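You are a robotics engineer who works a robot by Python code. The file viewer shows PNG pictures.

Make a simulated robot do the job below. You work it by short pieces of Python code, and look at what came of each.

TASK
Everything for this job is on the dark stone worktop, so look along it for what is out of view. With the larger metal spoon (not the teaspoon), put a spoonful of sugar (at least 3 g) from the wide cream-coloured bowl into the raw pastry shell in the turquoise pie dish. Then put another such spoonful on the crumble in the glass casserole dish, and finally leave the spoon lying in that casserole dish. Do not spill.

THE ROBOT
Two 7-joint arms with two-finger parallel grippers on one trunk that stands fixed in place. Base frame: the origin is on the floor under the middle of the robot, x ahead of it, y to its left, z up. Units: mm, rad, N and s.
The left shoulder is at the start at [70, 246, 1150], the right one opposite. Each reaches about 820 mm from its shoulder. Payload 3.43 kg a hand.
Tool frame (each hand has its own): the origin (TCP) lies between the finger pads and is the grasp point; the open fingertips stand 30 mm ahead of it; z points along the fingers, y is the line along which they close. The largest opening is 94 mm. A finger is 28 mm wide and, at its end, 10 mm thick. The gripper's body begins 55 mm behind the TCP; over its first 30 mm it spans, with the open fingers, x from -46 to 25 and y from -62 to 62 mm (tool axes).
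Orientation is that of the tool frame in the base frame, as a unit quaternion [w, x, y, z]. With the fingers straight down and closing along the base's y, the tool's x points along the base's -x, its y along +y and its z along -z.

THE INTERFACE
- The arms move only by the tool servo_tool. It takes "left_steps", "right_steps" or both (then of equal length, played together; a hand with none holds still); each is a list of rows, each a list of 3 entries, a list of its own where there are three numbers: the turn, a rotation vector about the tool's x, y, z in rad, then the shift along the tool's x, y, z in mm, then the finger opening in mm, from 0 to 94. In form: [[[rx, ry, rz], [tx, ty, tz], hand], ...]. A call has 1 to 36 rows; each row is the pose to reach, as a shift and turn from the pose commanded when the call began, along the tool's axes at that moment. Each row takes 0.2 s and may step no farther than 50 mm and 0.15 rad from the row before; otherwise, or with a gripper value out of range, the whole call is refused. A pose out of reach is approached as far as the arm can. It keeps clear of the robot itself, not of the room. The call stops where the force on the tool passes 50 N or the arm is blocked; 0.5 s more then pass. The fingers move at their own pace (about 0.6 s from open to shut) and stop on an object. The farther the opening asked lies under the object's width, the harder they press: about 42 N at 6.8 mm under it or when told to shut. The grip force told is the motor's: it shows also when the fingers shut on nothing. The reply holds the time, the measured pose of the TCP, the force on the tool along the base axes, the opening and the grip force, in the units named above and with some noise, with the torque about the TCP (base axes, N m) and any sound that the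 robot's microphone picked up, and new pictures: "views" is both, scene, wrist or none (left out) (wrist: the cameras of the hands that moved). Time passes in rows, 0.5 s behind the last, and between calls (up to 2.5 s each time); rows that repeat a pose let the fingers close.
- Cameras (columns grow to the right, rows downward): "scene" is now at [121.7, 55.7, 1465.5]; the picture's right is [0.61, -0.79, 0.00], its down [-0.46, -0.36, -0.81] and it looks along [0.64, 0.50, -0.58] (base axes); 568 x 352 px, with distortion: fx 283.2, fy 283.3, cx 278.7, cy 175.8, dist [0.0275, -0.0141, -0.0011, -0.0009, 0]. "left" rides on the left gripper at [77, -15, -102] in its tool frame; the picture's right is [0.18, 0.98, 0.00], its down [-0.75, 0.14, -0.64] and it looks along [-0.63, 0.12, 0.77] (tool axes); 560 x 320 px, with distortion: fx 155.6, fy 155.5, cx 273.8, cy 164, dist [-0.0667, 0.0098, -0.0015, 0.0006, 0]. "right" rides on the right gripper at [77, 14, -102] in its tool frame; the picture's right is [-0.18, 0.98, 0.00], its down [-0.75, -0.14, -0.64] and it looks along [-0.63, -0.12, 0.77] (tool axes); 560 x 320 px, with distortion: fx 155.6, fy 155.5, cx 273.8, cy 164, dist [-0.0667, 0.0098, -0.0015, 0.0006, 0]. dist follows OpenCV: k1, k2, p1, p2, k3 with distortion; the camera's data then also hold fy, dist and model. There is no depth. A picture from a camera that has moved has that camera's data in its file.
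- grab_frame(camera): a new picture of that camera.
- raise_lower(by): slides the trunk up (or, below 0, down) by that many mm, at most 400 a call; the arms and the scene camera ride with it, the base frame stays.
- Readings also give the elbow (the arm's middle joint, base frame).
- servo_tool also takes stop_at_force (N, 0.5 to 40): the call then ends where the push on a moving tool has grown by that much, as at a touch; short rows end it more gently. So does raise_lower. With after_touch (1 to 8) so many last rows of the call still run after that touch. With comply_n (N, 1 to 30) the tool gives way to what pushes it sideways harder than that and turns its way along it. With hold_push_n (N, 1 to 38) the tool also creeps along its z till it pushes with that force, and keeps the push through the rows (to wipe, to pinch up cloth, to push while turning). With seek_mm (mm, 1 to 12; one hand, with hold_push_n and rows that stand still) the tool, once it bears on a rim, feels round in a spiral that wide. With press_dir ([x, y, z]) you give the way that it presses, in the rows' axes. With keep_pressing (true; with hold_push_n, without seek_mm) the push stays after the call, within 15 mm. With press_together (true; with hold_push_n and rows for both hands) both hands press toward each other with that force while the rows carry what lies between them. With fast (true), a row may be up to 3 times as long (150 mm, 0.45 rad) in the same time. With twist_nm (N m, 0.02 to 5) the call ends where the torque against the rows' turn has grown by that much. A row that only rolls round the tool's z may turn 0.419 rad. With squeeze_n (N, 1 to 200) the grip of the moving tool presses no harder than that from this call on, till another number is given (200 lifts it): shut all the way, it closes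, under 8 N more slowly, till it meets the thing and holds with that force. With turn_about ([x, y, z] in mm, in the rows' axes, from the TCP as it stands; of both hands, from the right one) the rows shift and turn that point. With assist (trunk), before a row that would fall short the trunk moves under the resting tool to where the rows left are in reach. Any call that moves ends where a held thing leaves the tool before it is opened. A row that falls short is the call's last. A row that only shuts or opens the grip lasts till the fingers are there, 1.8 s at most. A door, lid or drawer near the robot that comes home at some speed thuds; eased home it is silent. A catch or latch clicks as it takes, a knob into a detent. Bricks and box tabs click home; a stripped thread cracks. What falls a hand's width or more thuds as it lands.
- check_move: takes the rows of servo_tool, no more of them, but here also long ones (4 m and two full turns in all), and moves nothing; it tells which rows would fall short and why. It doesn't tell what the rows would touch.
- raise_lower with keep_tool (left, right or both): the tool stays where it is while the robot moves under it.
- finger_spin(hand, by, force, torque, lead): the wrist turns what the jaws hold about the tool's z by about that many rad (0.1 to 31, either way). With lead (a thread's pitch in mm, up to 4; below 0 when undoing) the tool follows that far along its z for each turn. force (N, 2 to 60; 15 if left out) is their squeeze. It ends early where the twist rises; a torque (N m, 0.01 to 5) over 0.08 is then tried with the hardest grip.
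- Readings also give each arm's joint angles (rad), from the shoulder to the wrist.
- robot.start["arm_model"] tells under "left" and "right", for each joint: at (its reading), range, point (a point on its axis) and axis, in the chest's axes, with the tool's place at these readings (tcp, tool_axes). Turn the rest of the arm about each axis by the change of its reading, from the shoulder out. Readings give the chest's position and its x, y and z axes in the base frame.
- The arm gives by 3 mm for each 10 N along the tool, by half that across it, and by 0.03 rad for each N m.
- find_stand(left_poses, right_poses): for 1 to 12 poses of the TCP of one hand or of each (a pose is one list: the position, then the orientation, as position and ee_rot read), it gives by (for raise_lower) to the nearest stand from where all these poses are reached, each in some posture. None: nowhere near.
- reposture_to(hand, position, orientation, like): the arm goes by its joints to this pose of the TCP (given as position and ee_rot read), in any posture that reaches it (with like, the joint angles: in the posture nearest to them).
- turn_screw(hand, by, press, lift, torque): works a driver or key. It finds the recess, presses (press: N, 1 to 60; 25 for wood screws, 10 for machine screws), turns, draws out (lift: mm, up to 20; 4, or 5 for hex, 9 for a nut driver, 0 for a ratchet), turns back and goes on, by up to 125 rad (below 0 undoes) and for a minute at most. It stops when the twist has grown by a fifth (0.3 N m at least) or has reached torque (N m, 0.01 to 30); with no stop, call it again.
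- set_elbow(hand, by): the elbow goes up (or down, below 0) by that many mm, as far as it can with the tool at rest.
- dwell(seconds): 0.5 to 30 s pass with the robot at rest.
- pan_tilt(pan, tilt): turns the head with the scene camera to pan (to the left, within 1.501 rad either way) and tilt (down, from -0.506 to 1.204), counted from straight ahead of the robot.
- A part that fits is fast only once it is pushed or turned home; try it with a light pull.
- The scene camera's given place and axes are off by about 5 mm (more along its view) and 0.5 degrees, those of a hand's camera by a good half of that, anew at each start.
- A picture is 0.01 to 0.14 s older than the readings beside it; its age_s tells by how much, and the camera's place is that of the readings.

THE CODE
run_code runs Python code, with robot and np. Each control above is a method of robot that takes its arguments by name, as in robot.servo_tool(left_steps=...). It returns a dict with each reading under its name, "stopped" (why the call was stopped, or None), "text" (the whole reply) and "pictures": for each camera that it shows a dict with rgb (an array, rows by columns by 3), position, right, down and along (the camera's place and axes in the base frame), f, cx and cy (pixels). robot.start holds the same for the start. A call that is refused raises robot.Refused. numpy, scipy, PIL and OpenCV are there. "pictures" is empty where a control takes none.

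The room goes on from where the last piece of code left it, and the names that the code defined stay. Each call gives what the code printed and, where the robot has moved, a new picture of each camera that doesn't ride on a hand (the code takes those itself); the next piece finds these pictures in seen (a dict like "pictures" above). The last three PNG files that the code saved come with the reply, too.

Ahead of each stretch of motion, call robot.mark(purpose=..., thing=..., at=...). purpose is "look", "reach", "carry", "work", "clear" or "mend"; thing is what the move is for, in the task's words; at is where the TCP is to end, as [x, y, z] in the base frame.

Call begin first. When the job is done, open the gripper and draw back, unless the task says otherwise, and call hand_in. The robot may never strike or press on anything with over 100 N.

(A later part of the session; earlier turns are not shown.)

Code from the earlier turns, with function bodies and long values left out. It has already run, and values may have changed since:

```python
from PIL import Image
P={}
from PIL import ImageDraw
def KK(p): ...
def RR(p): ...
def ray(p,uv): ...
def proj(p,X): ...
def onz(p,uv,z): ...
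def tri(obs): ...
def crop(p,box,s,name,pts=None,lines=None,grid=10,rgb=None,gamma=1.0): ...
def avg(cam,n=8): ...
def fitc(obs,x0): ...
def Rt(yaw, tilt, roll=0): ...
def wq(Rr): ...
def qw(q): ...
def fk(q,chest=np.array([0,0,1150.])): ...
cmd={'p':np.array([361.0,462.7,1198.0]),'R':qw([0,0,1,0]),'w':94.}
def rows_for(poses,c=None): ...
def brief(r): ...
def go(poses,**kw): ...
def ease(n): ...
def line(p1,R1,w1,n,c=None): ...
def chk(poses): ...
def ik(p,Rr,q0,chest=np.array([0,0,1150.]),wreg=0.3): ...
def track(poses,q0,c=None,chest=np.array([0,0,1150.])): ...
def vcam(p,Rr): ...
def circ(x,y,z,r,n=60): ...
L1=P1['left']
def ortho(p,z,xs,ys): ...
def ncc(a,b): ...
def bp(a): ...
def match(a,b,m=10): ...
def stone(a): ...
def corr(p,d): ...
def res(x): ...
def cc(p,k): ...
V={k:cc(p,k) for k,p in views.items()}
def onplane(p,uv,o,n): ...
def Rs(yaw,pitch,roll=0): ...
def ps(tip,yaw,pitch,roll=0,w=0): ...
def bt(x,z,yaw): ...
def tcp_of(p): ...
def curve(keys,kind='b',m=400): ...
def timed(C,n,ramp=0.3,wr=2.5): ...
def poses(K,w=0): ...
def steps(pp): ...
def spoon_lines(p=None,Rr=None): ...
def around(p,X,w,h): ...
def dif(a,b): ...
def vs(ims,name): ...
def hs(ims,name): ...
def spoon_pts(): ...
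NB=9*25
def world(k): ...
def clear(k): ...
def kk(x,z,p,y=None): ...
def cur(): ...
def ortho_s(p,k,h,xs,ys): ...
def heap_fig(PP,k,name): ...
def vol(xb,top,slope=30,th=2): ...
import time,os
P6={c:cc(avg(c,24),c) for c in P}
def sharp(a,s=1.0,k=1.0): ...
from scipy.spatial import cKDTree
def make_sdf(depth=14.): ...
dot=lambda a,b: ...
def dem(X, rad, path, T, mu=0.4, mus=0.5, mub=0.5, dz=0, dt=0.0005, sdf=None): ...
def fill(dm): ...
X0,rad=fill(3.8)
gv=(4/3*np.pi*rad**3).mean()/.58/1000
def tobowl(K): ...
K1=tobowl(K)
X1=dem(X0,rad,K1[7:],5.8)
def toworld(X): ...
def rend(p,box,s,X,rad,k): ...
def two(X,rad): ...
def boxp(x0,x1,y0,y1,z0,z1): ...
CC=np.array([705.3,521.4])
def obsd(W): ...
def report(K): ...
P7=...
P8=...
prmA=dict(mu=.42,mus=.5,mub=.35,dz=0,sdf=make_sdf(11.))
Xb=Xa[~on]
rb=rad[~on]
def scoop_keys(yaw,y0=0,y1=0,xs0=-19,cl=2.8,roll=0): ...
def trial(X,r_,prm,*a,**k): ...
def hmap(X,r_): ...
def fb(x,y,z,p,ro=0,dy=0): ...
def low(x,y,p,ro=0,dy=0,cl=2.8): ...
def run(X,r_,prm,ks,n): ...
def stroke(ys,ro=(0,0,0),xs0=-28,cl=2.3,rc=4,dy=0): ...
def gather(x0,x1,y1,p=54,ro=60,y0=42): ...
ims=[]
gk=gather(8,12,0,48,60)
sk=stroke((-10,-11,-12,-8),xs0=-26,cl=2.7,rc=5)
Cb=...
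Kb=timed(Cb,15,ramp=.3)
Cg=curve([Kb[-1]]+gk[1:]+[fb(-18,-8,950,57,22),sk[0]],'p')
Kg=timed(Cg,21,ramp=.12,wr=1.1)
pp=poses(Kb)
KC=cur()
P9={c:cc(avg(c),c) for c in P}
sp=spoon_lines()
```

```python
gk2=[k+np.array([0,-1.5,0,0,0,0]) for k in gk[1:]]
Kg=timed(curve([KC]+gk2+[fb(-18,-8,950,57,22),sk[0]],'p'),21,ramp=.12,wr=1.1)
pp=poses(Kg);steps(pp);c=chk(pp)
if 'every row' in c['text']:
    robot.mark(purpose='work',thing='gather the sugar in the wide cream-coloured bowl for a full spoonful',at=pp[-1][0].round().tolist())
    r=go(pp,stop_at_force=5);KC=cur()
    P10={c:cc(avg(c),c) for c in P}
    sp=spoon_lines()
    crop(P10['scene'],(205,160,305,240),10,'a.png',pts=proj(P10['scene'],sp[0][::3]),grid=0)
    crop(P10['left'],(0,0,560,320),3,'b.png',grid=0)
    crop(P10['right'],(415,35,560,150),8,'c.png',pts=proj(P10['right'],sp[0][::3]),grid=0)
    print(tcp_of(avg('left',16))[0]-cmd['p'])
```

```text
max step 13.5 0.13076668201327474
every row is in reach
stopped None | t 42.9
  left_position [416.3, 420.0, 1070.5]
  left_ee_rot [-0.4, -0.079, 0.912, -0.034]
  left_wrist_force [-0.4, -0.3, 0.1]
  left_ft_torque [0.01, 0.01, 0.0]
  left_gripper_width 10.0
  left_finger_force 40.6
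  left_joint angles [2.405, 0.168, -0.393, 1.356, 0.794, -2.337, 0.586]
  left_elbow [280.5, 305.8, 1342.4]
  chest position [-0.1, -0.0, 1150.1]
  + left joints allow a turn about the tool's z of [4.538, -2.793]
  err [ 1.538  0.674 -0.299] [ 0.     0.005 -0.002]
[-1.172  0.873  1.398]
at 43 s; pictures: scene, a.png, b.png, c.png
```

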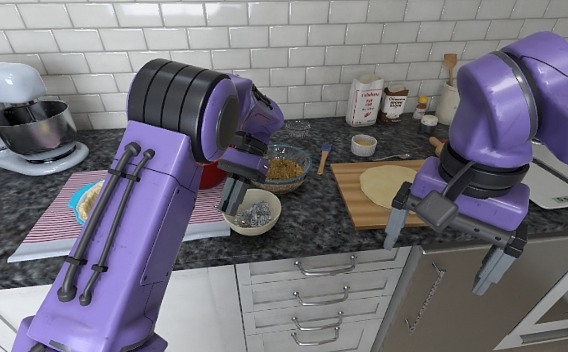

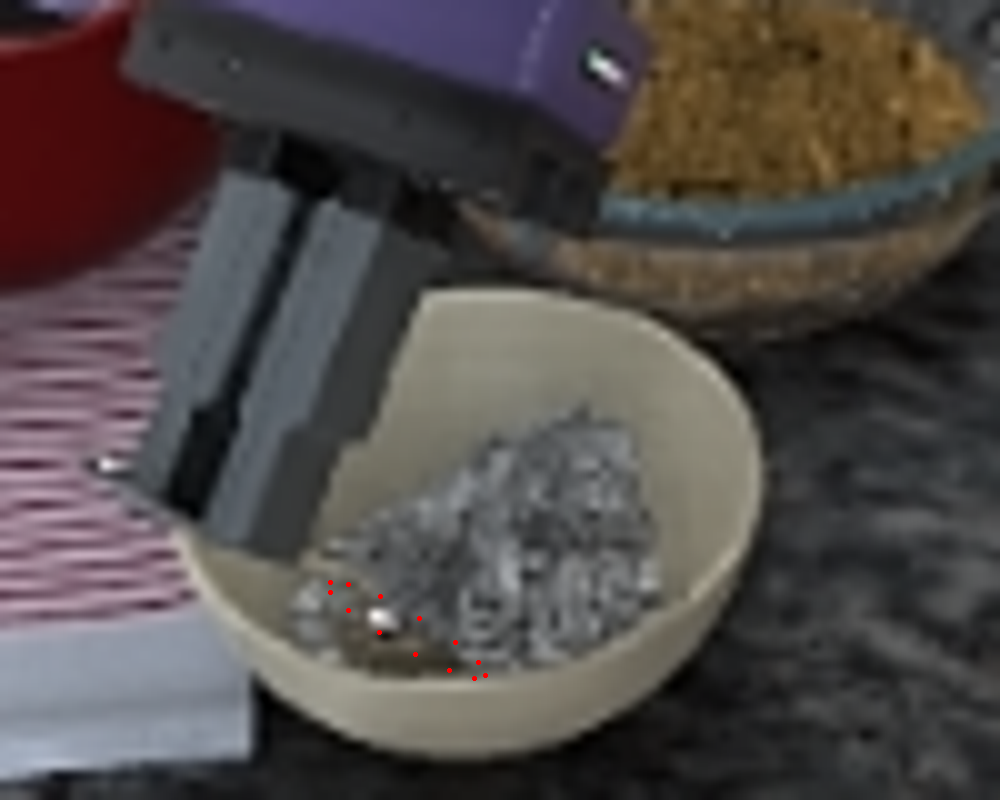

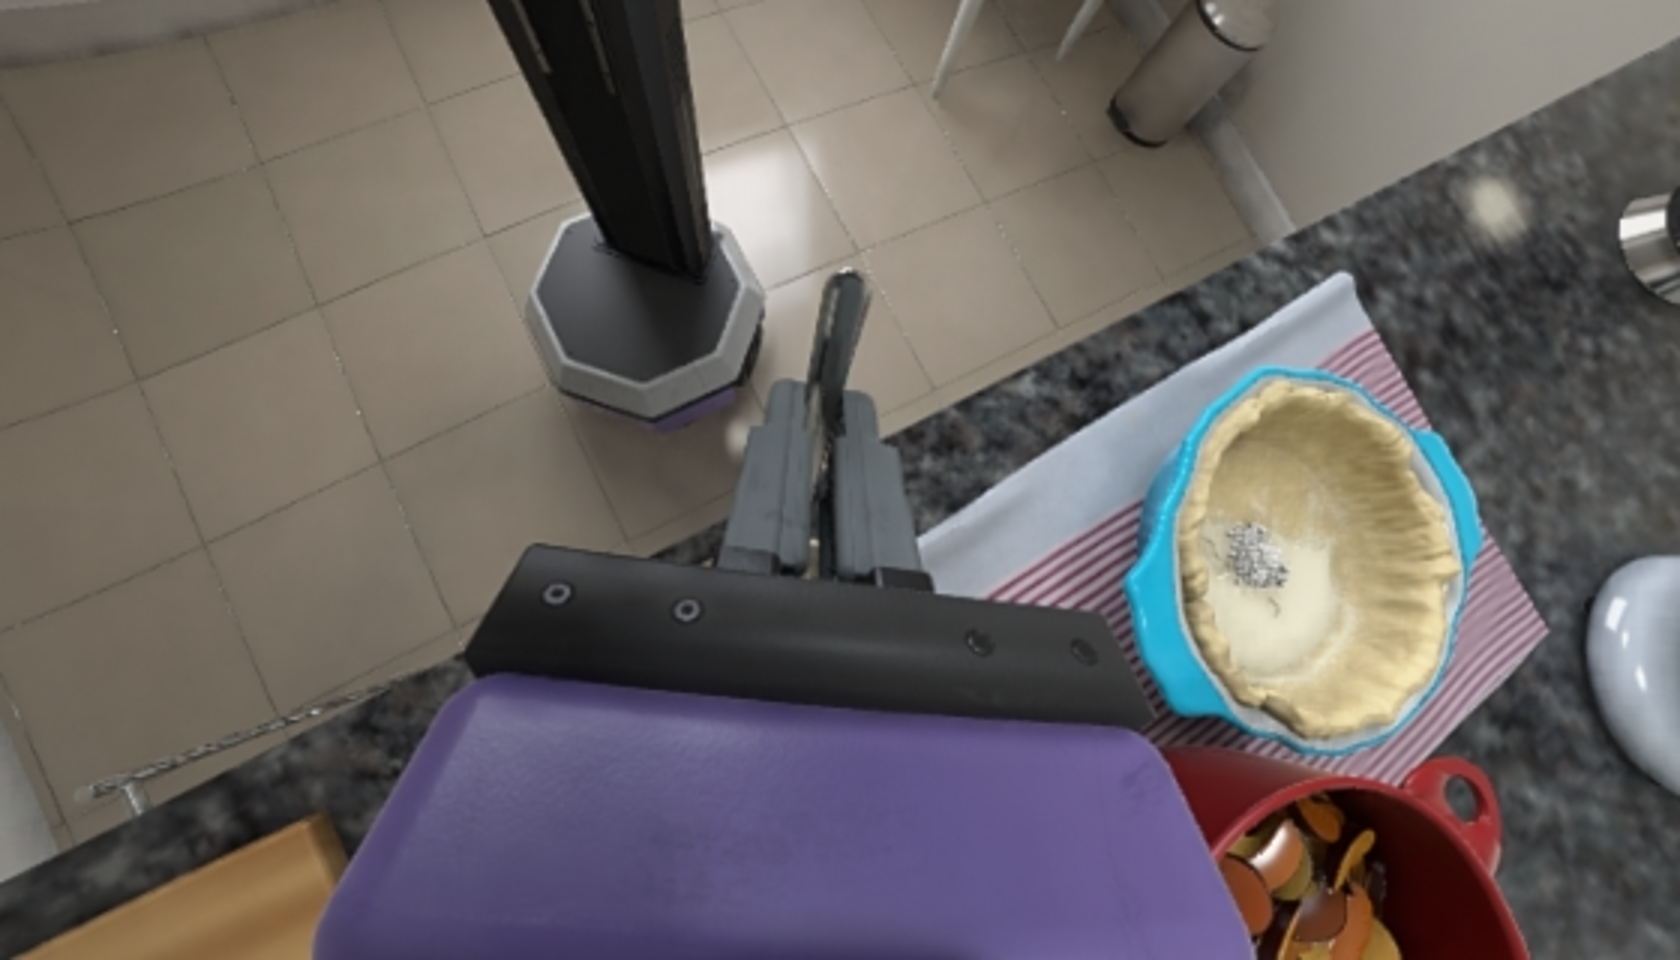

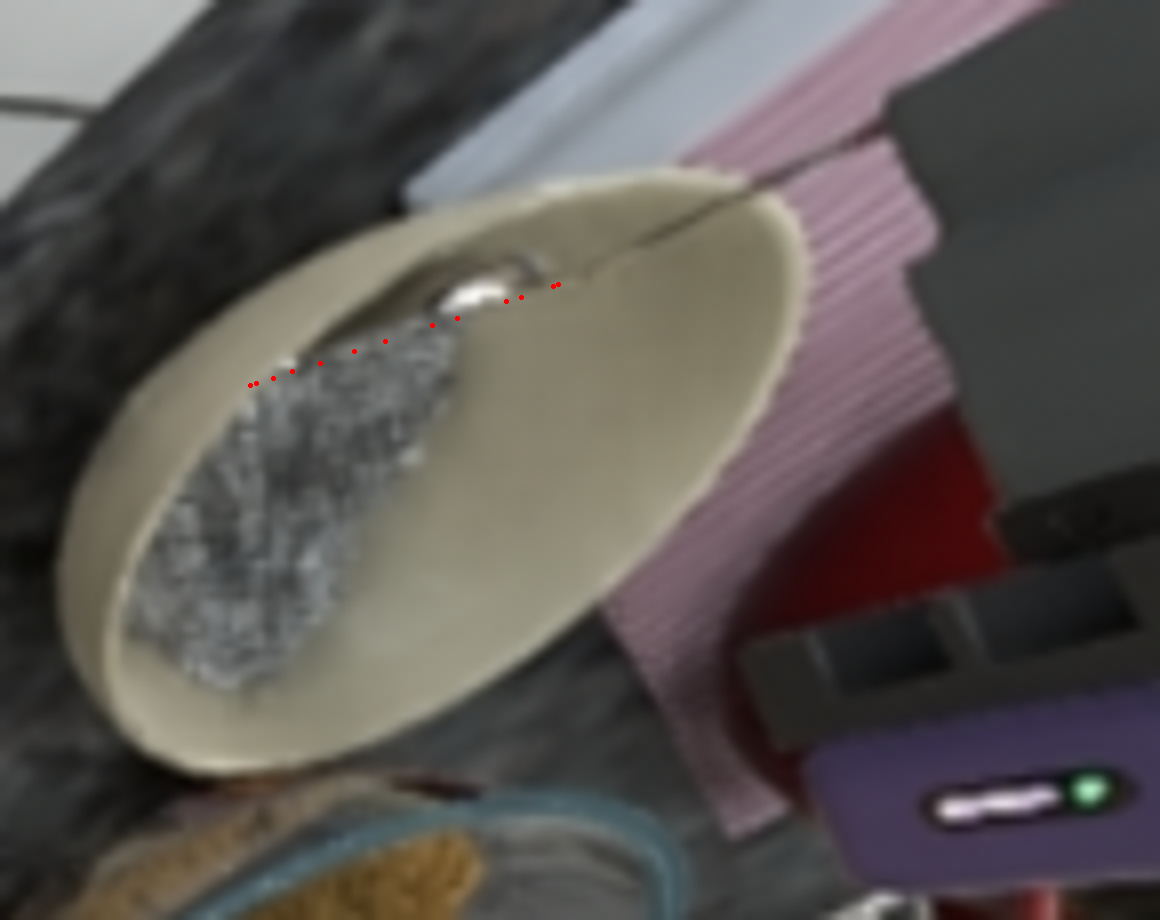

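```python
sk2=[k.copy() for k in sk[1:]]
for k,p_ in zip(sk2,[56.1,52,47.8,43.6,38.6,34.0,30,25.2,17.6,9.3,2.3,-4]): k[4]=p_
K=timed(curve([KC]+sk2,'p'),30,ramp=.12,wr=2)
print(np.array([clear(k) for k in K]).T)
pp=poses(K);steps(pp);c=chk(pp)
if 'every row' in c['text']:
    robot.mark(purpose='work',thing='scoop sugar from the wide cream-coloured bowl',at=pp[-1][0].round().tolist())
    r=go(pp,stop_at_force=5);KC=cur()
    P11={c:cc(avg(c,16),c) for c in P}
    bx=(228,178,278,232);bx2=(440,80,500,134)
    Image.fromarray(np.vstack([np.hstack([crop(Q['scene'],bx,10,None,grid=0),crop(Q['right'],bx2,10,None,grid=0)]) for Q in(P6,P11)])).save('a.png')
    heap_fig(P11,KC,'b.png')
    xs=np.arange(290,410,.2);ys=np.arange(800,680,-.2)
    hs([Image.fromarray(ortho(P8['scene'],924,xs,ys)),Image.fromarray(ortho(P10['left'],924,xs,ys))],'c.png')
```

```text
[[ 6.9  5.9  3.2  2.5  2.8  2.8  3.   2.9  2.8  2.8  2.6  2.7  2.7  2.8  2.7  2.5  3.1  3.6  4.6  6.9  8.9 10.3 11.9 16.8 22.8 28.7 34.6 39.2 41.4
  41.8]
 [15.  12.5  9.2  7.9  7.7  6.9  6.2  5.4  5.3  5.4  5.7  6.7  4.7  4.1  4.9  5.2  5.3  5.7  6.   5.9  6.2  6.7  7.   7.   7.2  7.8  8.8  9.9 10.5
  10.6]]
max step 6.9 0.04618195848751386
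every row is in reach
stopped None | t 49.3
  left_position [404.4, 422.7, 1021.0]
  left_ee_rot [0.128, -0.085, 0.988, 0.013]
  left_wrist_force [0.3, 0.3, -1.0]
  left_ft_torque [-0.02, 0.02, 0.01]
  left_gripper_width 10.0
  left_finger_force 39.9
  left_joint angles [2.964, 0.061, -0.534, 2.204, 0.408, -0.606, -0.408]
  left_elbow [146.3, 281.9, 1429.3]
  chest position [0.3, -0.4, 1150.4]
  + left joints allow a turn about the tool's z of [2.443, -2.793]
  err [ 0.299 -0.839 -0.162] [ 0.003  0.004 -0.002]
at 49 s; pictures: scene, a.png, b.png, c.png
```

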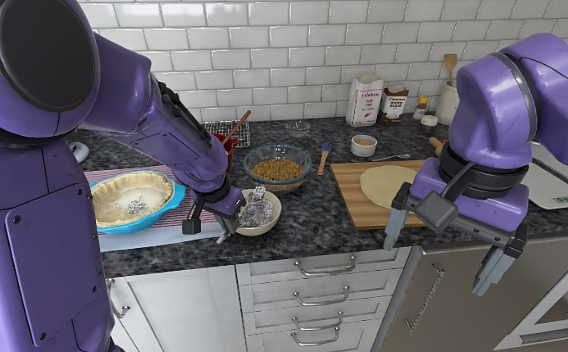

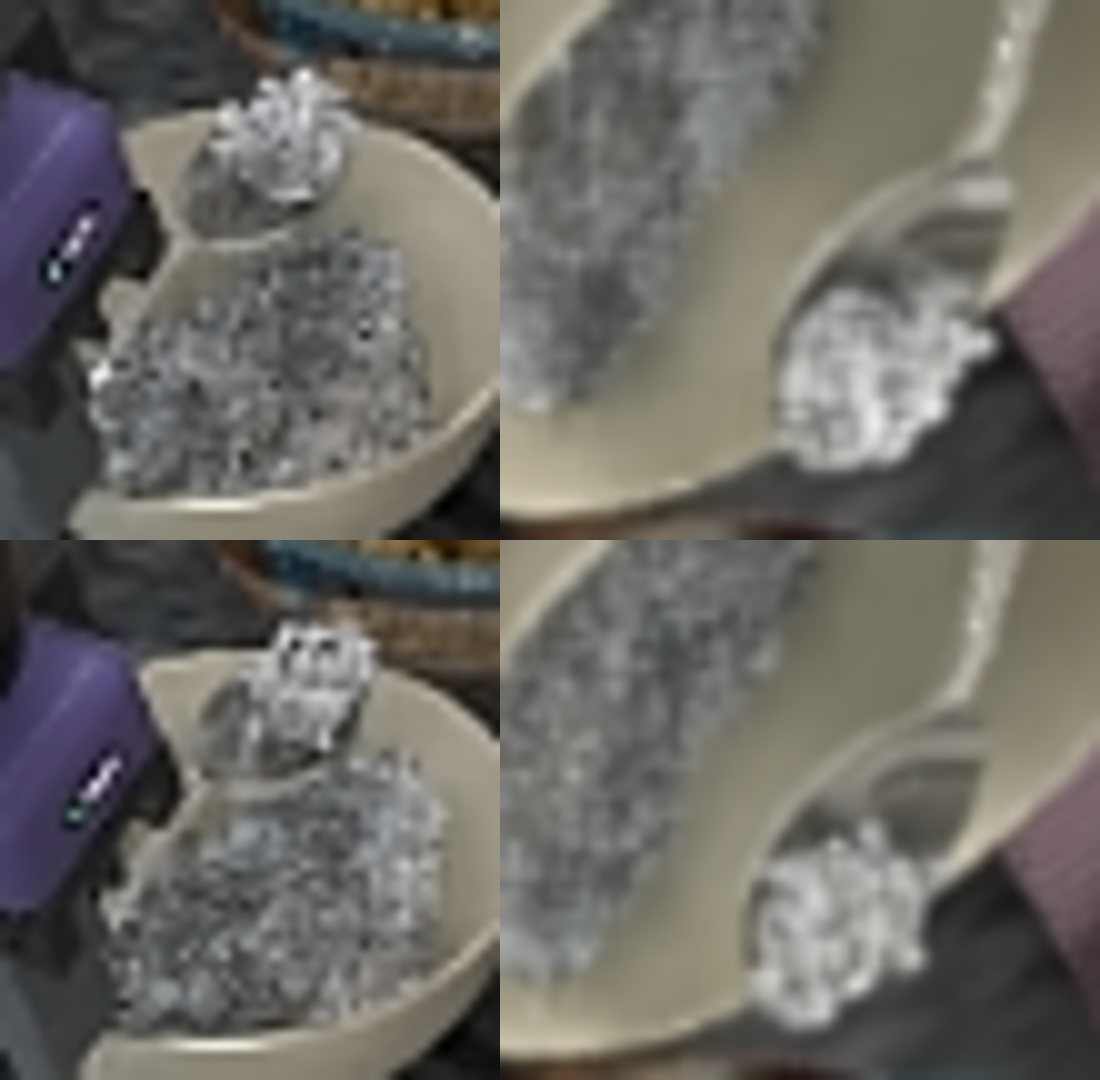

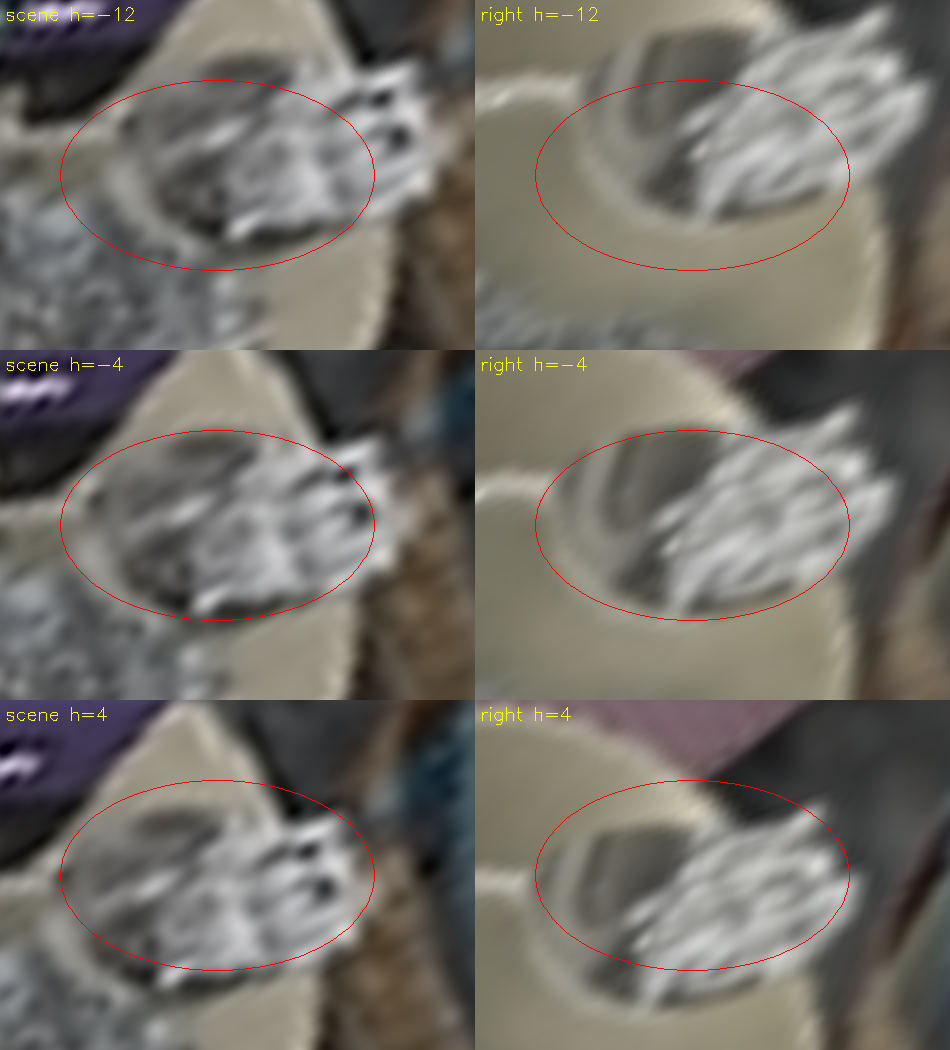

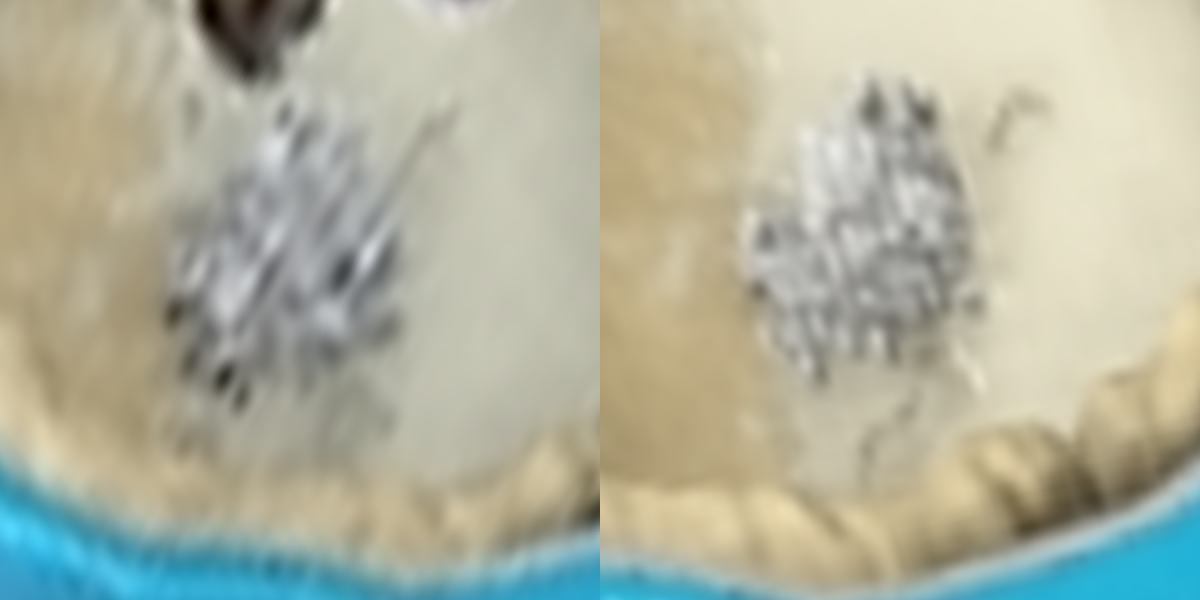

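```python
def inspoon(X,kb): on=X[:,2]>985;return Rs(*kb[3:]).inv().apply(X[on]-kb[:3]),on
def side(Y,r_):
    im=Image.new('RGB',(640,640));d=ImageDraw.Draw(im)
    for g in range(-70,11,10): d.line([(70+g)*8,0,(70+g)*8,640],fill=(70,70,70))
    for g in(-20,-10,0,10): d.line([0,140-8*g,640,140-8*g],fill=(70,70,70) if g else 'red');d.line([0,460-8*g,640,460-8*g],fill=(70,70,70))
    for p,a in zip(Y,r_*8):
        x=(70+p[0])*8
        for y in(140-8*p[2],460-8*p[1]): d.ellipse([x-a,y-a,x+a,y+a],outline='white')
    return im
Y,on=inspoon(X1,K1[-1]);print(on.sum(),gv,Y.min(0),Y.max(0))
m=(np.linalg.norm(X0[:,:2],axis=1)<22)&(X0[:,2]>921)&(X0[:,2]<931);print('packing',(4/3*np.pi*rad[m]**3).sum()/(np.pi*22**2*10))
side(Y,rad[on]).save('a.png')
hs([crop(P10['left'],around(P10['left'],[345,755,925],36,34),22,None,grid=0),crop(L1,(345,66,381,100),22,None,grid=0)],'b.png')
hs([crop(P11['scene'],(240,178,274,212),22,None,grid=5),crop(P11['right'],(457,90,497,132),18,None,grid=5,rgb=sharp(P11['right']['rgb']))],'c.png')
```

```text
173 0.050172835715895085 [-33.196 -15.246 -10.782] [-1.204 14.115  9.019]
packing 0.6456727106500015
at 49 s; pictures: a.png, b.png, c.png
```

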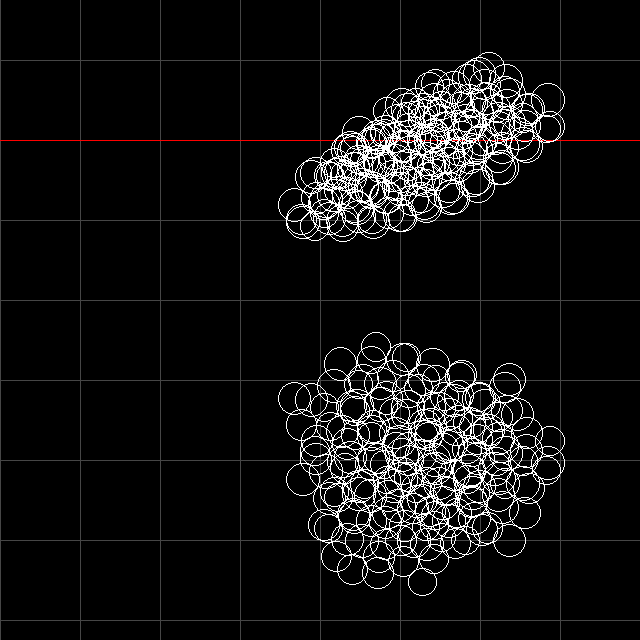

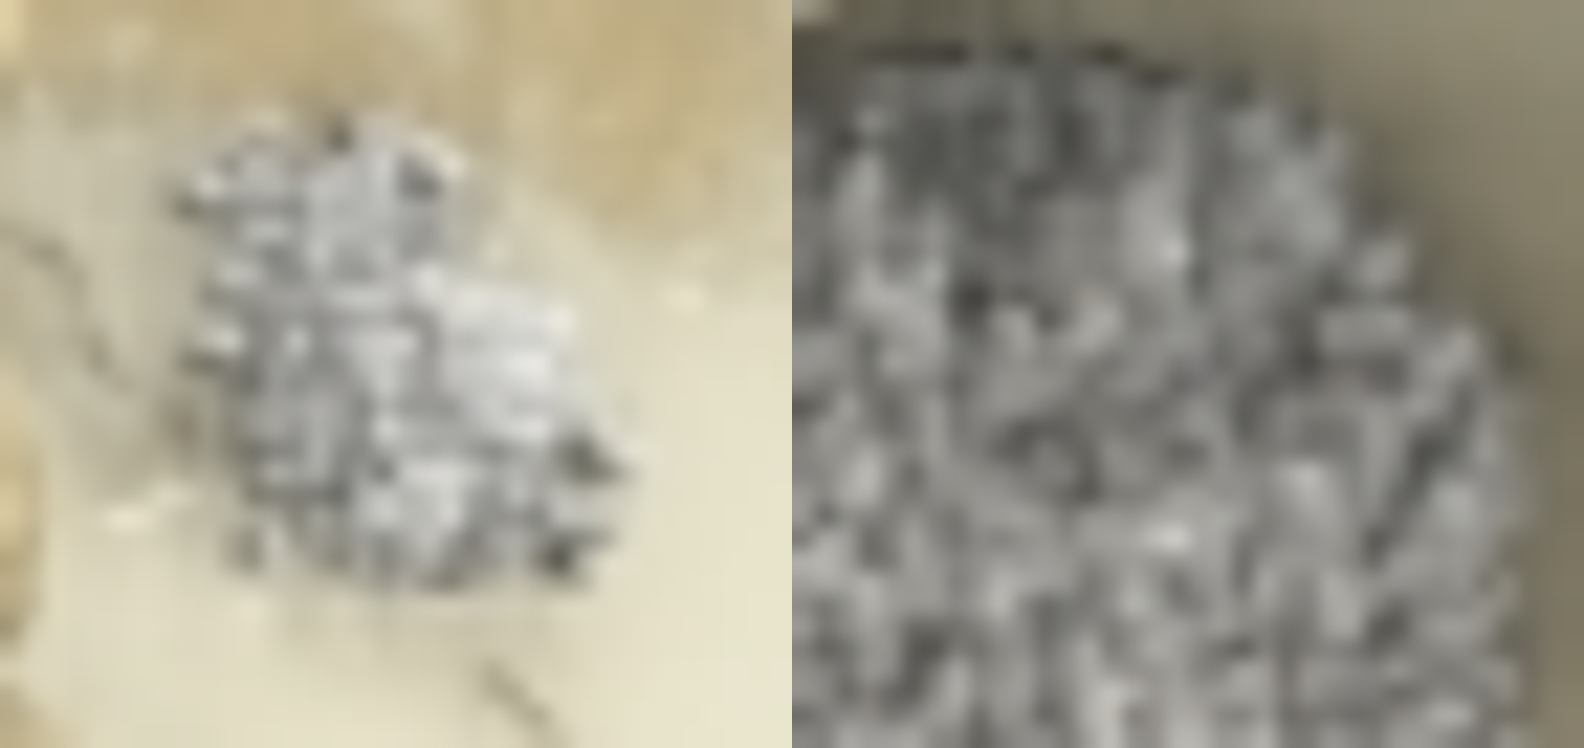

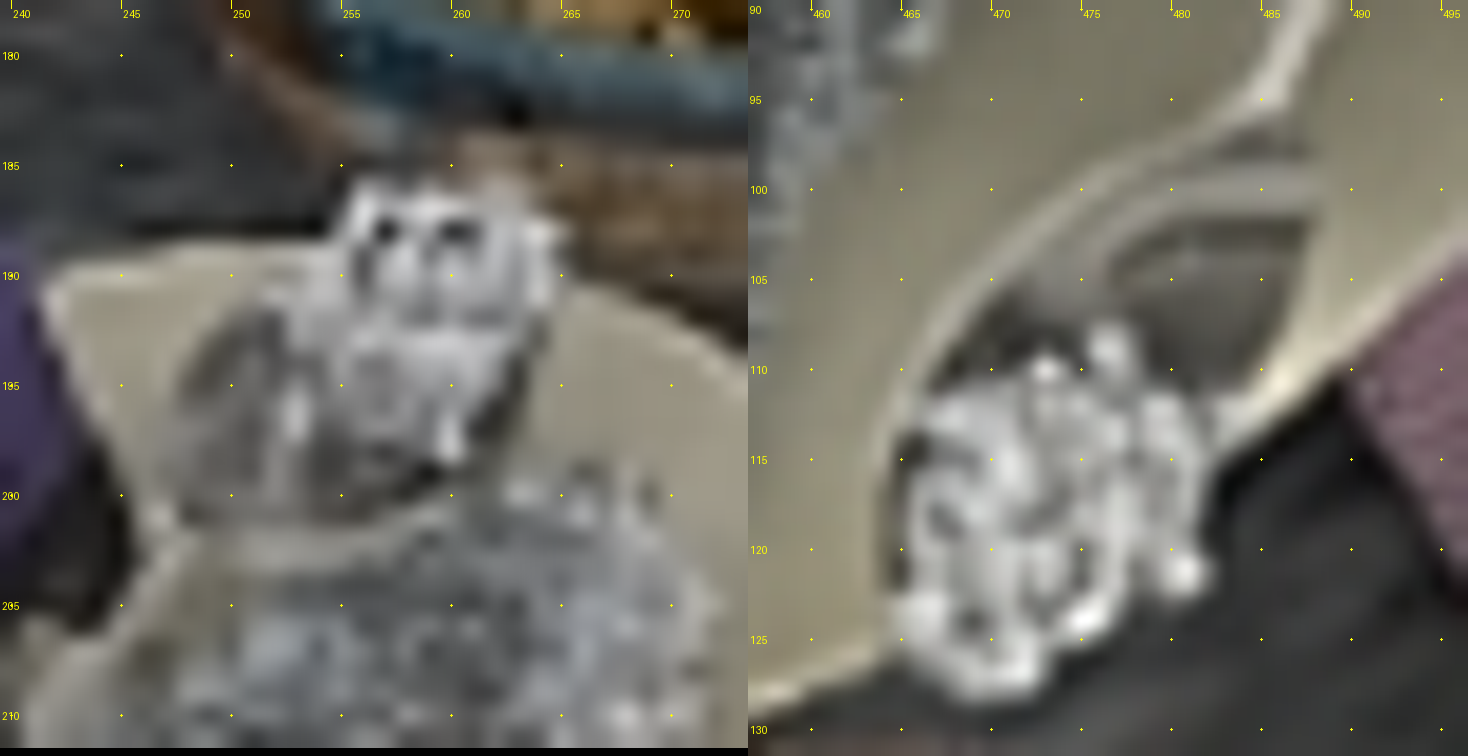

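```python
K2real=K.copy();KH2=KC.copy()
def make_sdf2(depth,hw,yo):
    rho,a=np.meshgrid(np.sqrt(np.linspace(0,1,120)),np.linspace(0,2*np.pi,450));rho=rho.ravel();a=a.ravel()
    z=-depth*(np.sqrt(1-.75*rho**2)-.5)/.5-1.5
    Q=np.c_[-31.5+30.5*rho*np.cos(a),yo+hw*rho*np.sin(a)*(1-.1*rho*np.cos(a)),1.5-1.5*rho*np.cos(a)+z]
    o=np.array([-70,-26,-22.]);h=.6;sh=(130,88,54)
    Gd=np.stack(np.meshgrid(*[np.arange(s) for s in sh],indexing='ij'),-1).reshape(-1,3)*h+o
    d,i=cKDTree(Q).query(Gd,distance_upper_bound=5);ok=np.isfinite(d);N=np.zeros_like(Gd);N[ok]=(Gd[ok]-Q[i[ok]])/np.maximum(d[ok],1e-6)[:,None];d[~ok]=6
    return o,h,sh,d,N
t=time.time()
SD2=make_sdf2(13,17,-1)
X3,r3=fill(3.0);gv3=(4/3*np.pi*r3**3).mean()/.64/1000;print(len(X3),len(X3)*gv3)
prmB=dict(mu=.38,mus=.5,mub=.35,dz=0.5,sdf=SD2)
A1=dem(X3,r3,K1[7:],5.8,**prmB);o1=A1[:,2]>985;print('1st',o1.sum(),o1.sum()*gv3,time.time()-t)
A2=dem(A1[~o1],r3[~o1],tobowl(np.vstack([Kg[2:],K2real])),9.6,**prmB);o2=A2[:,2]>985;print('2nd',o2.sum(),o2.sum()*gv3,time.time()-t)
bx=(236,178,274,212);bx2=(458,92,496,132);KH1=np.array(kk(45,1014,-4))
def pair(Q,X,r_,k): return np.hstack([np.vstack([crop(Q['scene'],bx,9,None,grid=0),crop(Q['right'],bx2,9,None,grid=0)]),np.vstack([rend(Q['scene'],bx,9,X,r_,k),rend(Q['right'],bx2,9,X,r_,k)])])
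Image.fromarray(np.hstack([pair(P6,A1,r3,KH1),pair(P11,A2,r3[~o1],KH2)])).save('a.png')
```

```text
3154 69.86750750579587
1st 269 5.9588964867023115 30.127270221710205
2nd 250 5.538007887269806 62.98317003250122
at 49 s; pictures: a.png
```

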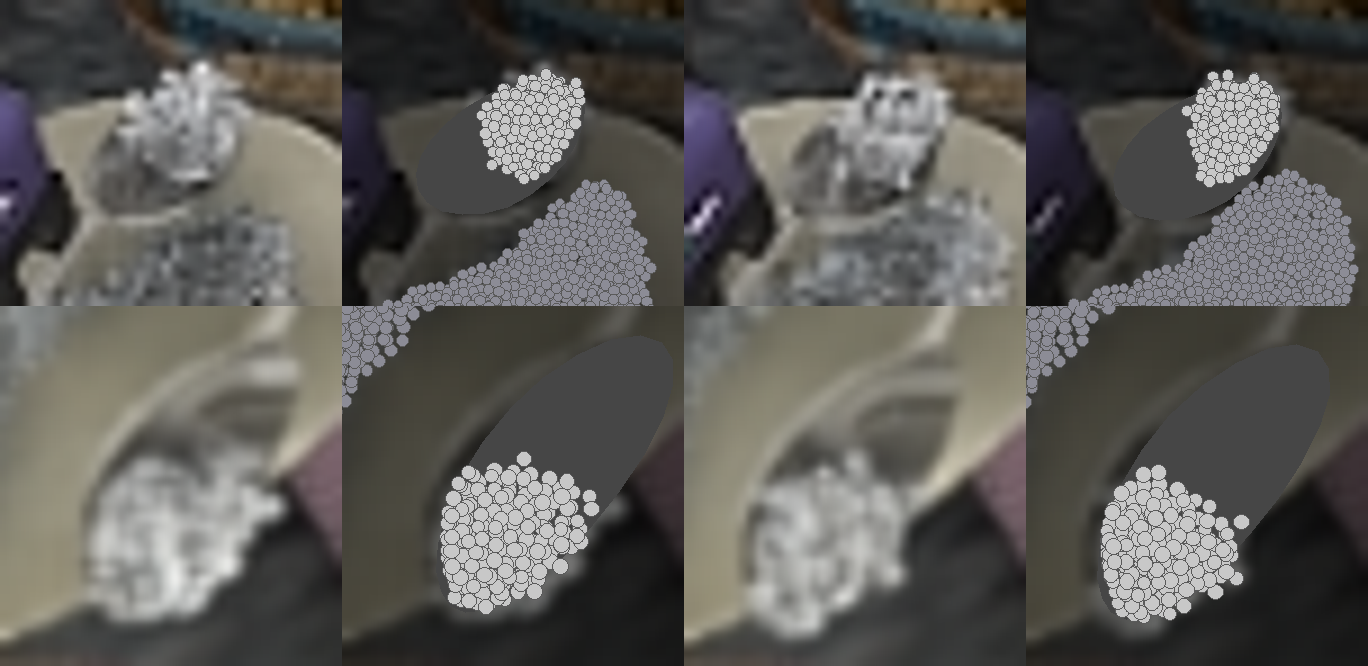

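```python
print('crumble',fitc([(V['S'],[(250.5,170.5),(303,171),(277,158),(260,162),(293,161)]),(V['R'],[(475,143),(417,175),(425,178),(450,168.5),(465,156.5)]),(V['L1'],[(258,178),(268,190),(290,195),(312,191)])],[700,520,940,85]))
for z in range(925,960,5):
    print(z,[np.round(np.mean([np.linalg.norm(onz(V[k],uv,z)[:2]-CC) for uv in pts]),1) for k,pts in [('S',[(250.5,170.5),(303,171)]),('S',[(277,158),(260,162),(293,161)]),('R',[(425,178),(450,168.5),(465,156.5)]),('L1',[(268,190),(290,195),(312,191)])]])
crop(L1,(235,140,330,205),13,'a.png',gamma=.7)
crop(P7['left'],(75,175,175,250),12,'b.png',gamma=.7,lines=[proj(P7['left'],circ(*CC,981.5,108.6)),proj(P7['left'],circ(*CC,940,88))])
crop(P11['left'],(0,0,560,320),3,'c.png',grid=0)
```

```text
crumble (array([704.736, 523.523, 938.226,  84.789]), array([ 0.9, -0.1,  1. , -1.5,  1.4,  3. , -2.4,  3.8, -4.2, -5. , -1.7,  0.8,  2.5,  1.6]))
925 [np.float64(91.5), np.float64(104.2), np.float64(105.0), np.float64(109.9)]
930 [np.float64(88.7), np.float64(97.2), np.float64(96.8), np.float64(101.1)]
935 [np.float64(86.5), np.float64(90.2), np.float64(88.8), np.float64(92.6)]
940 [np.float64(84.8), np.float64(83.5), np.float64(81.0), np.float64(84.2)]
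945 [np.float64(83.6), np.float64(76.9), np.float64(73.6), np.float64(76.1)]
950 [np.float64(83.1), np.float64(70.5), np.float64(66.4), np.float64(68.4)]
955 [np.float64(83.3), np.float64(64.4), np.float64(59.8), np.float64(61.1)]
at 49 s; pictures: a.png, b.png, c.png
```

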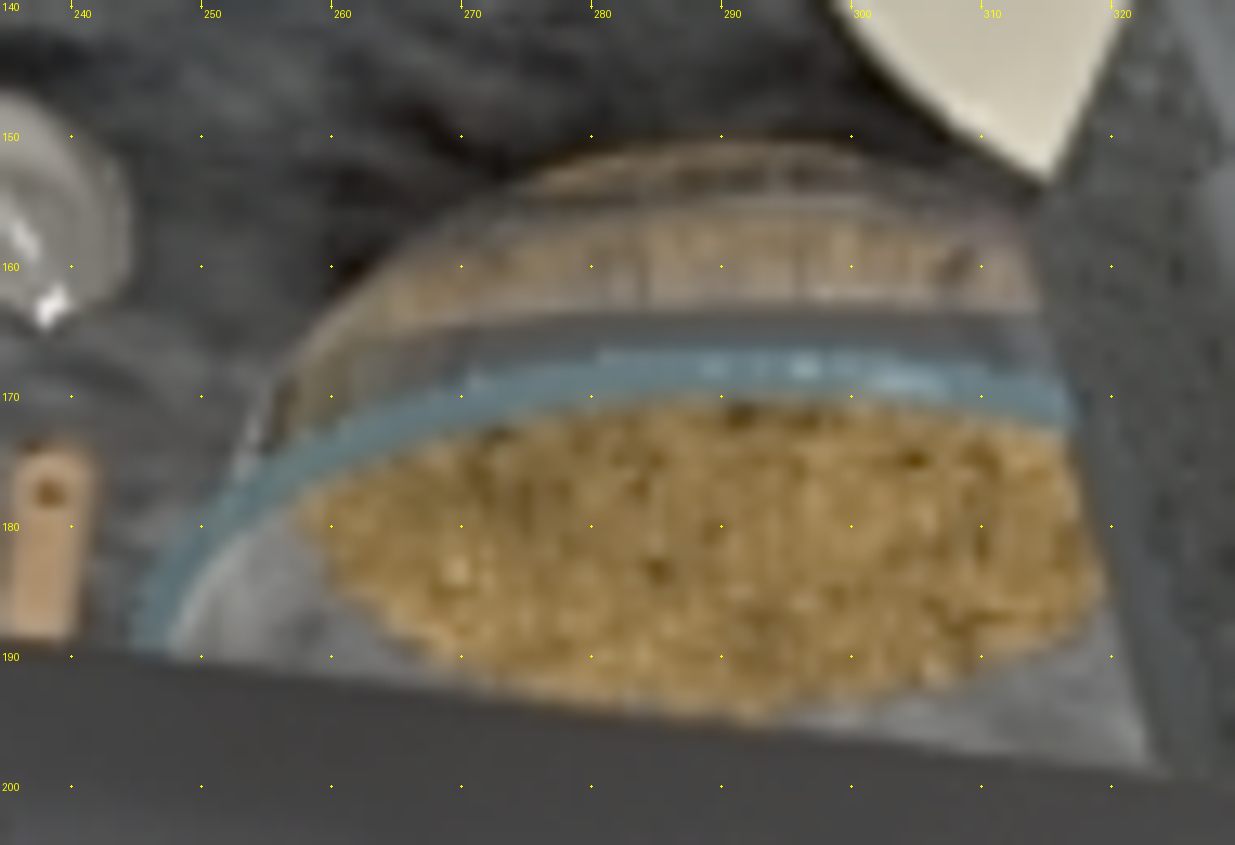

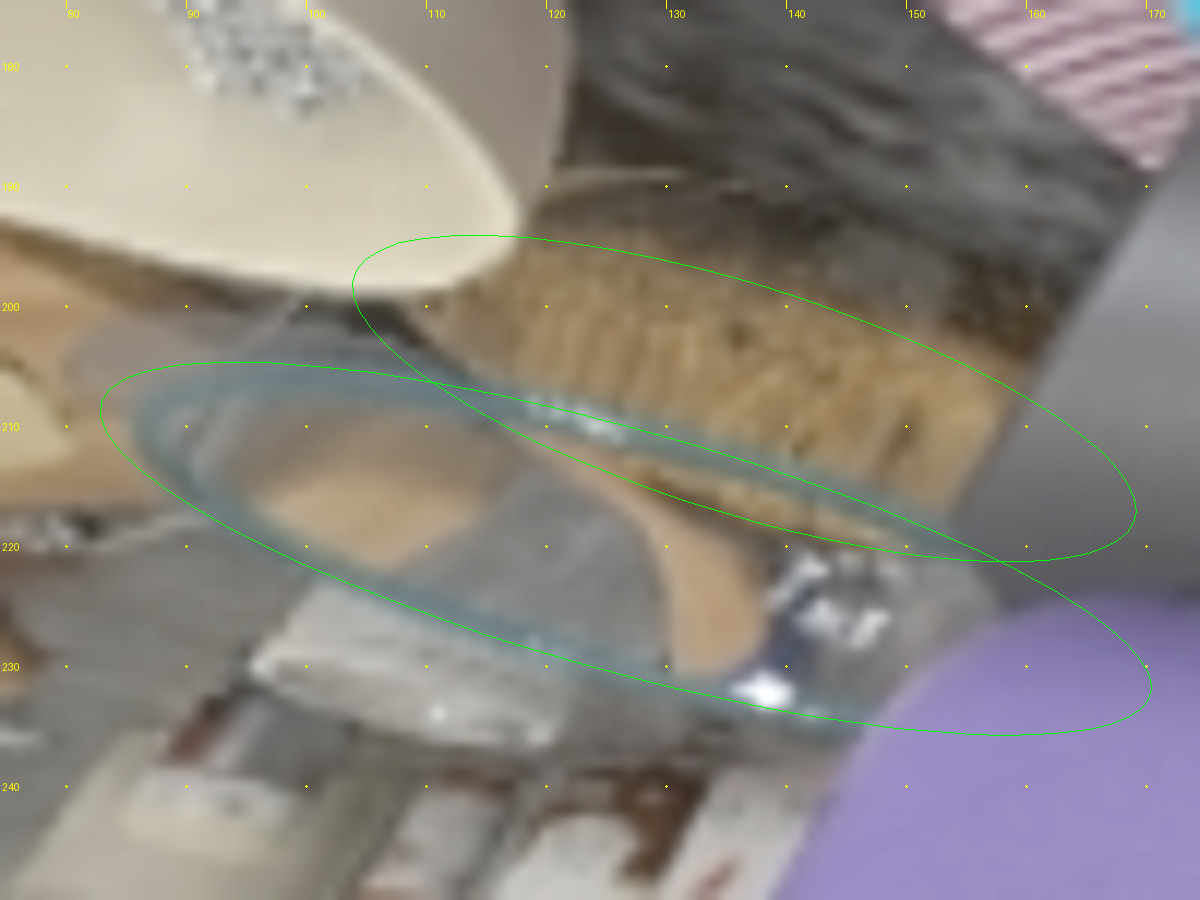

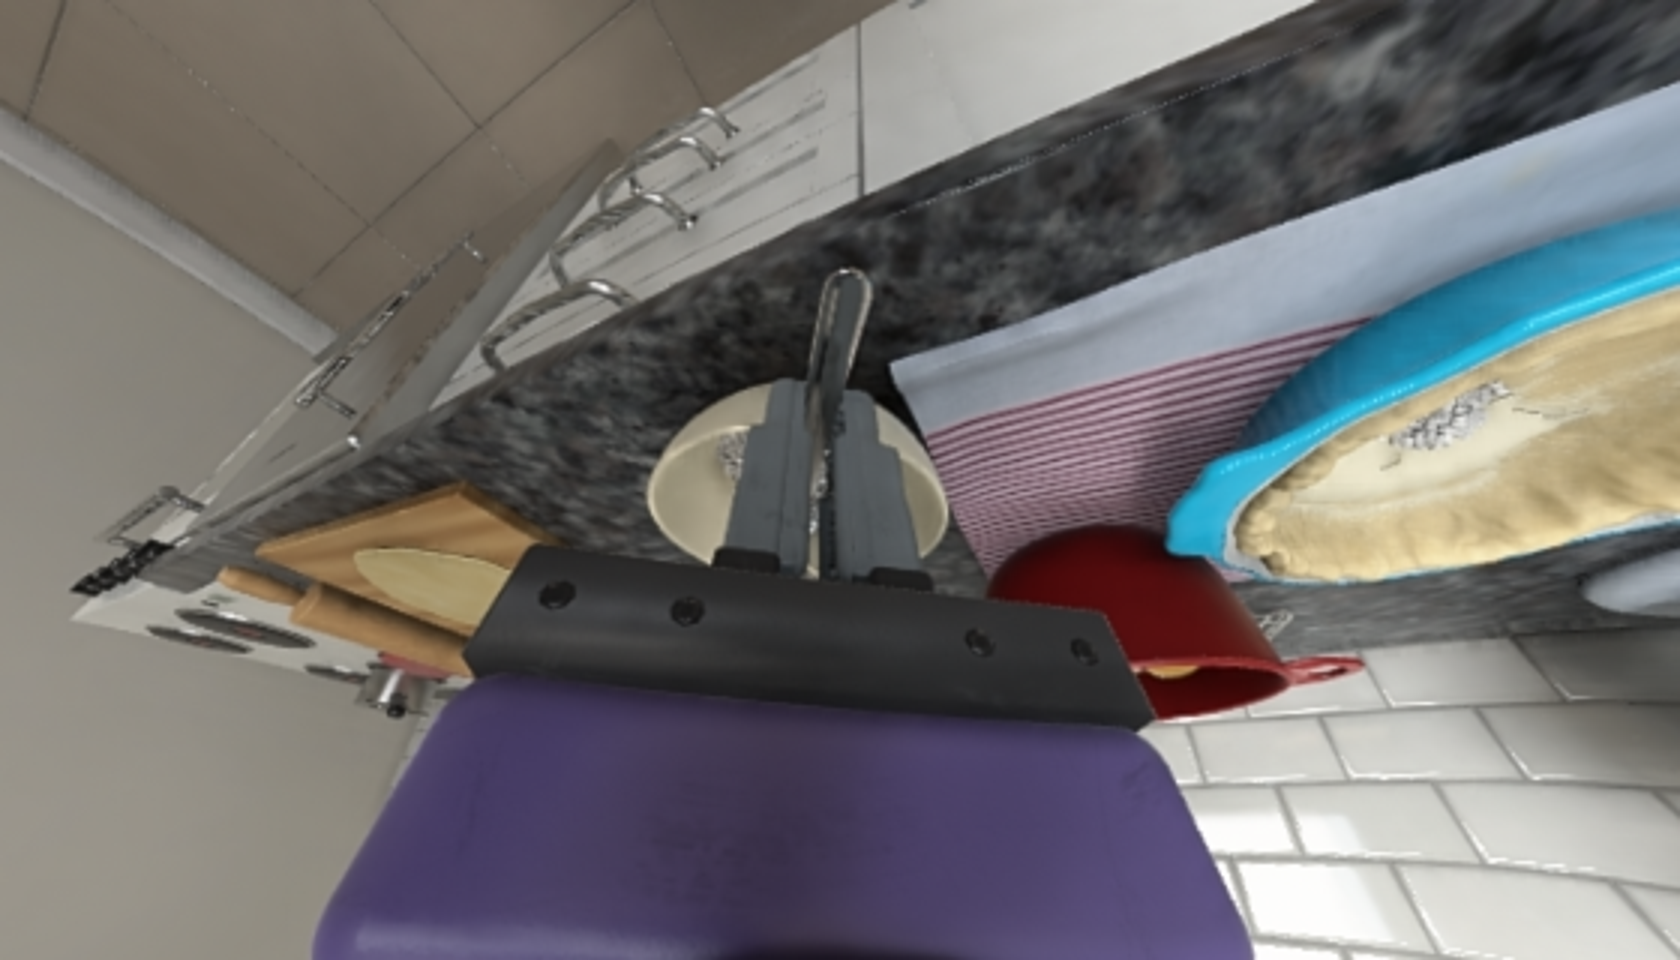

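```python
YC=76
def fc(x,y,z,p,ro=0,yaw=None): yaw=YC if yaw is None else yaw;return np.r_[np.r_[CC,0]+Rs(YC,0).apply([x,y,z]),yaw,p,ro]
ap=np.linspace(0,np.pi,30);cprof=np.vstack([np.c_[np.linspace(85,99,60),np.linspace(938.5,980,60)],np.c_[104-4.7*np.cos(ap),981+4*np.sin(ap)]])
def cclear(k):
    W=world(k);p,Rr,_=ps(k[:3],*k[3:]);Fp=p+Rr.apply(boxp(-14,14,-25,25,10,30))
    dd=lambda W:np.linalg.norm(np.c_[np.linalg.norm(W[:,:2]-CC,axis=1),W[:,2]][:,None]-cprof[None],axis=2).min().round(1)
    return dict(belly=float((W[:NB,2].min()-938.5).round(1)),tipwall=float(dd(W[:NB])),handle=float(dd(W[NB:])),fingers=float(dd(Fp)))
k_over=fc(-5,18,1014,1,0,66);k_pour=fc(-18,12,960,59,-75,72);k_lay=fc(58,28,946,19,-12)
for p_ in(17,18,19,20): print(p_,cclear(fc(58,28,946,p_,-12)))
Kc=timed(curve([KC,[570,457,1020,17,-1,0],[640,492,1020,46,0,0],k_over]),20,ramp=.35)
Kp=timed(curve([k_over,fc(-8,16,988,16,-2,68),fc(-12,14,964,38,-14,70),fc(-16,12,960,53,-42,71),k_pour]),18,ramp=.22)
Kl=timed(curve([k_pour,fc(-5,15,968,50,-55,73),fc(40,25,968,28,-22,75),fc(58,28,962,20,-12),k_lay]),16,ramp=.25)
pp,c=report(np.vstack([Kc[1::2],Kp[1::2],Kl[1::2]]))
```

```text
17 {'belly': 0.1, 'tipwall': 21.0, 'handle': 0.1, 'fingers': 0.5}
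18 {'belly': 0.5, 'tipwall': 21.0, 'handle': 0.4, 'fingers': 0.6}
19 {'belly': 0.9, 'tipwall': 21.0, 'handle': 0.2, 'fingers': 0.2}
20 {'belly': 1.2, 'tipwall': 21.1, 'handle': 1.3, 'fingers': 0.7}
hand {'pie': 162, 'pieh': 140, 'red': 77, 'ring': 177, 'spout': 108, 'wood': 82, 'bowl': 17, 'cass': 0}
spoon {'pie': 204, 'pieh': 154, 'red': 64, 'ring': 261, 'spout': 45, 'wood': 39, 'bowl': 11, 'cass': 0}
pie rim 203.9 cass rim 0.0 max step 37.8 0.2730812022900396
[ 597.  472. 1018.   29.   -1.   -0.] [ 2.75 -0.11 -0.47  1.97  0.58 -0.79  0.06] 0.0 [ 204.  229. 1408.]
[ 677.  515. 1015.   62.    1.   -0.] [ 2.29 -0.14 -0.54  1.26  0.75 -1.23  0.98] 0.0 [ 304.  220. 1321.]
[688. 518. 994.  68.  14.  -3.] [ 2.17  0.07 -0.46  0.91  0.88 -1.57  1.22] 0.0 [ 322.  279. 1291.]
[689. 509. 961.  71.  52. -45.] [ 2.29  0.52 -0.26  1.01  1.31 -1.43  1.18] 0.0 [ 275.  396. 1292.]
[689. 508. 961.  72.  58. -73.] [ 2.52  0.58 -0.29  1.46  1.67 -0.94  0.65] 0.0 [ 231.  411. 1327.]
[691. 557. 967.  75.  33. -29.] [ 2.21  0.34 -0.43  0.92  1.22 -1.45  1.13] 0.0 [ 302.  355. 1289.]
[692. 584. 946.  76.  19. -12.] [ 1.99  0.25 -0.52  0.68  1.09 -1.55  1.25] 0.0 [ 333.  333. 1240.]
every row is in reach
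at 49 s; pictures: scene
```

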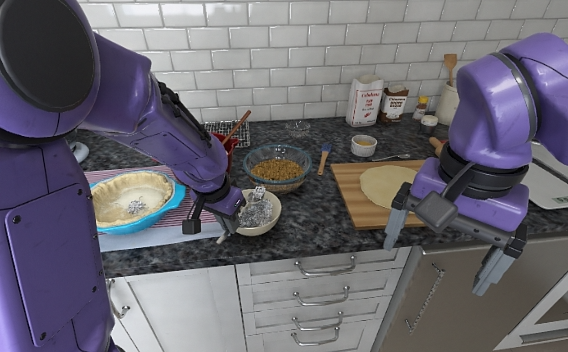

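```python
print({k:min(cclear(q)[k] for q in np.vstack([Kc,Kp])) for k in('belly','tipwall','handle','fingers')})
pp,c=report(Kc)
if 'every row' in c['text']:
    robot.mark(purpose='carry',thing='spoonful of sugar to the glass casserole dish',at=pp[-1][0].round().tolist())
    r=go(pp);KC=cur()
    P12={c:cc(avg(c),c) for c in P}
    sp=spoon_lines()
    crop(P12['left'],(0,0,560,320),3,'b.png',grid=0,lines=[proj(P12['left'],circ(*CC,981.5,108.6)),proj(P12['left'],circ(*CC,938.5,85))])
    crop(P12['right'],(380,50,540,210),6,'c.png',grid=0,pts=proj(P12['right'],sp[0][::6]))
```

```text
{'belly': 20.1, 'tipwall': 18.3, 'handle': 25.9, 'fingers': 34.8}
hand {'pie': 172, 'pieh': 150, 'red': 153, 'ring': 254, 'spout': 202, 'wood': 207, 'bowl': 16, 'cass': 31}
spoon {'pie': 203, 'pieh': 153, 'red': 109, 'ring': 282, 'spout': 104, 'wood': 102, 'bowl': 11, 'cass': 14}
pie rim 203.0 cass rim 17.0 max step 18.9 0.07653241747514036
[ 558.  453. 1016.   14.   -3.   -0.] [ 2.92  0.02 -0.51  2.16  0.45 -0.65 -0.32] 0.0 [ 158.  267. 1427.]
[ 597.  472. 1018.   29.   -1.   -0.] [ 2.75 -0.11 -0.47  1.97  0.59 -0.79  0.06] 0.0 [ 205.  228. 1408.]
[ 640.  494. 1018.   46.    0.   -0.] [ 2.53 -0.18 -0.49  1.66  0.7  -0.99  0.52] 0.0 [ 257.  208. 1370.]
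[ 677.  515. 1015.   62.    1.   -0.] [ 2.29 -0.15 -0.54  1.26  0.76 -1.23  0.98] 0.0 [ 304.  219. 1320.]
[ 687.  521. 1014.   66.    1.    0.] [ 2.21 -0.12 -0.56  1.12  0.78 -1.31  1.11] 0.0 [ 316.  228. 1304.]
every row is in reach
stopped None | t 53.8
  left_position [628.1, 389.8, 1034.5]
  left_ee_rot [0.073, -0.545, 0.834, 0.048]
  left_wrist_force [0.0, 0.5, -0.7]
  left_ft_torque [-0.04, -0.03, 0.02]
  left_gripper_width 10.0
  left_finger_force 40.5
  left_joint angles [2.215, -0.119, -0.557, 1.119, 0.777, -1.316, 1.112]
  left_elbow [315.7, 226.3, 1305.8]
  chest position [0.3, -0.6, 1149.9]
  + left joints allow a turn about the tool's z of [4.887, -1.92]
  err [0.433 0.713 0.677] [0.001 0.    0.006]
at 54 s; pictures: scene, b.png, c.png
```

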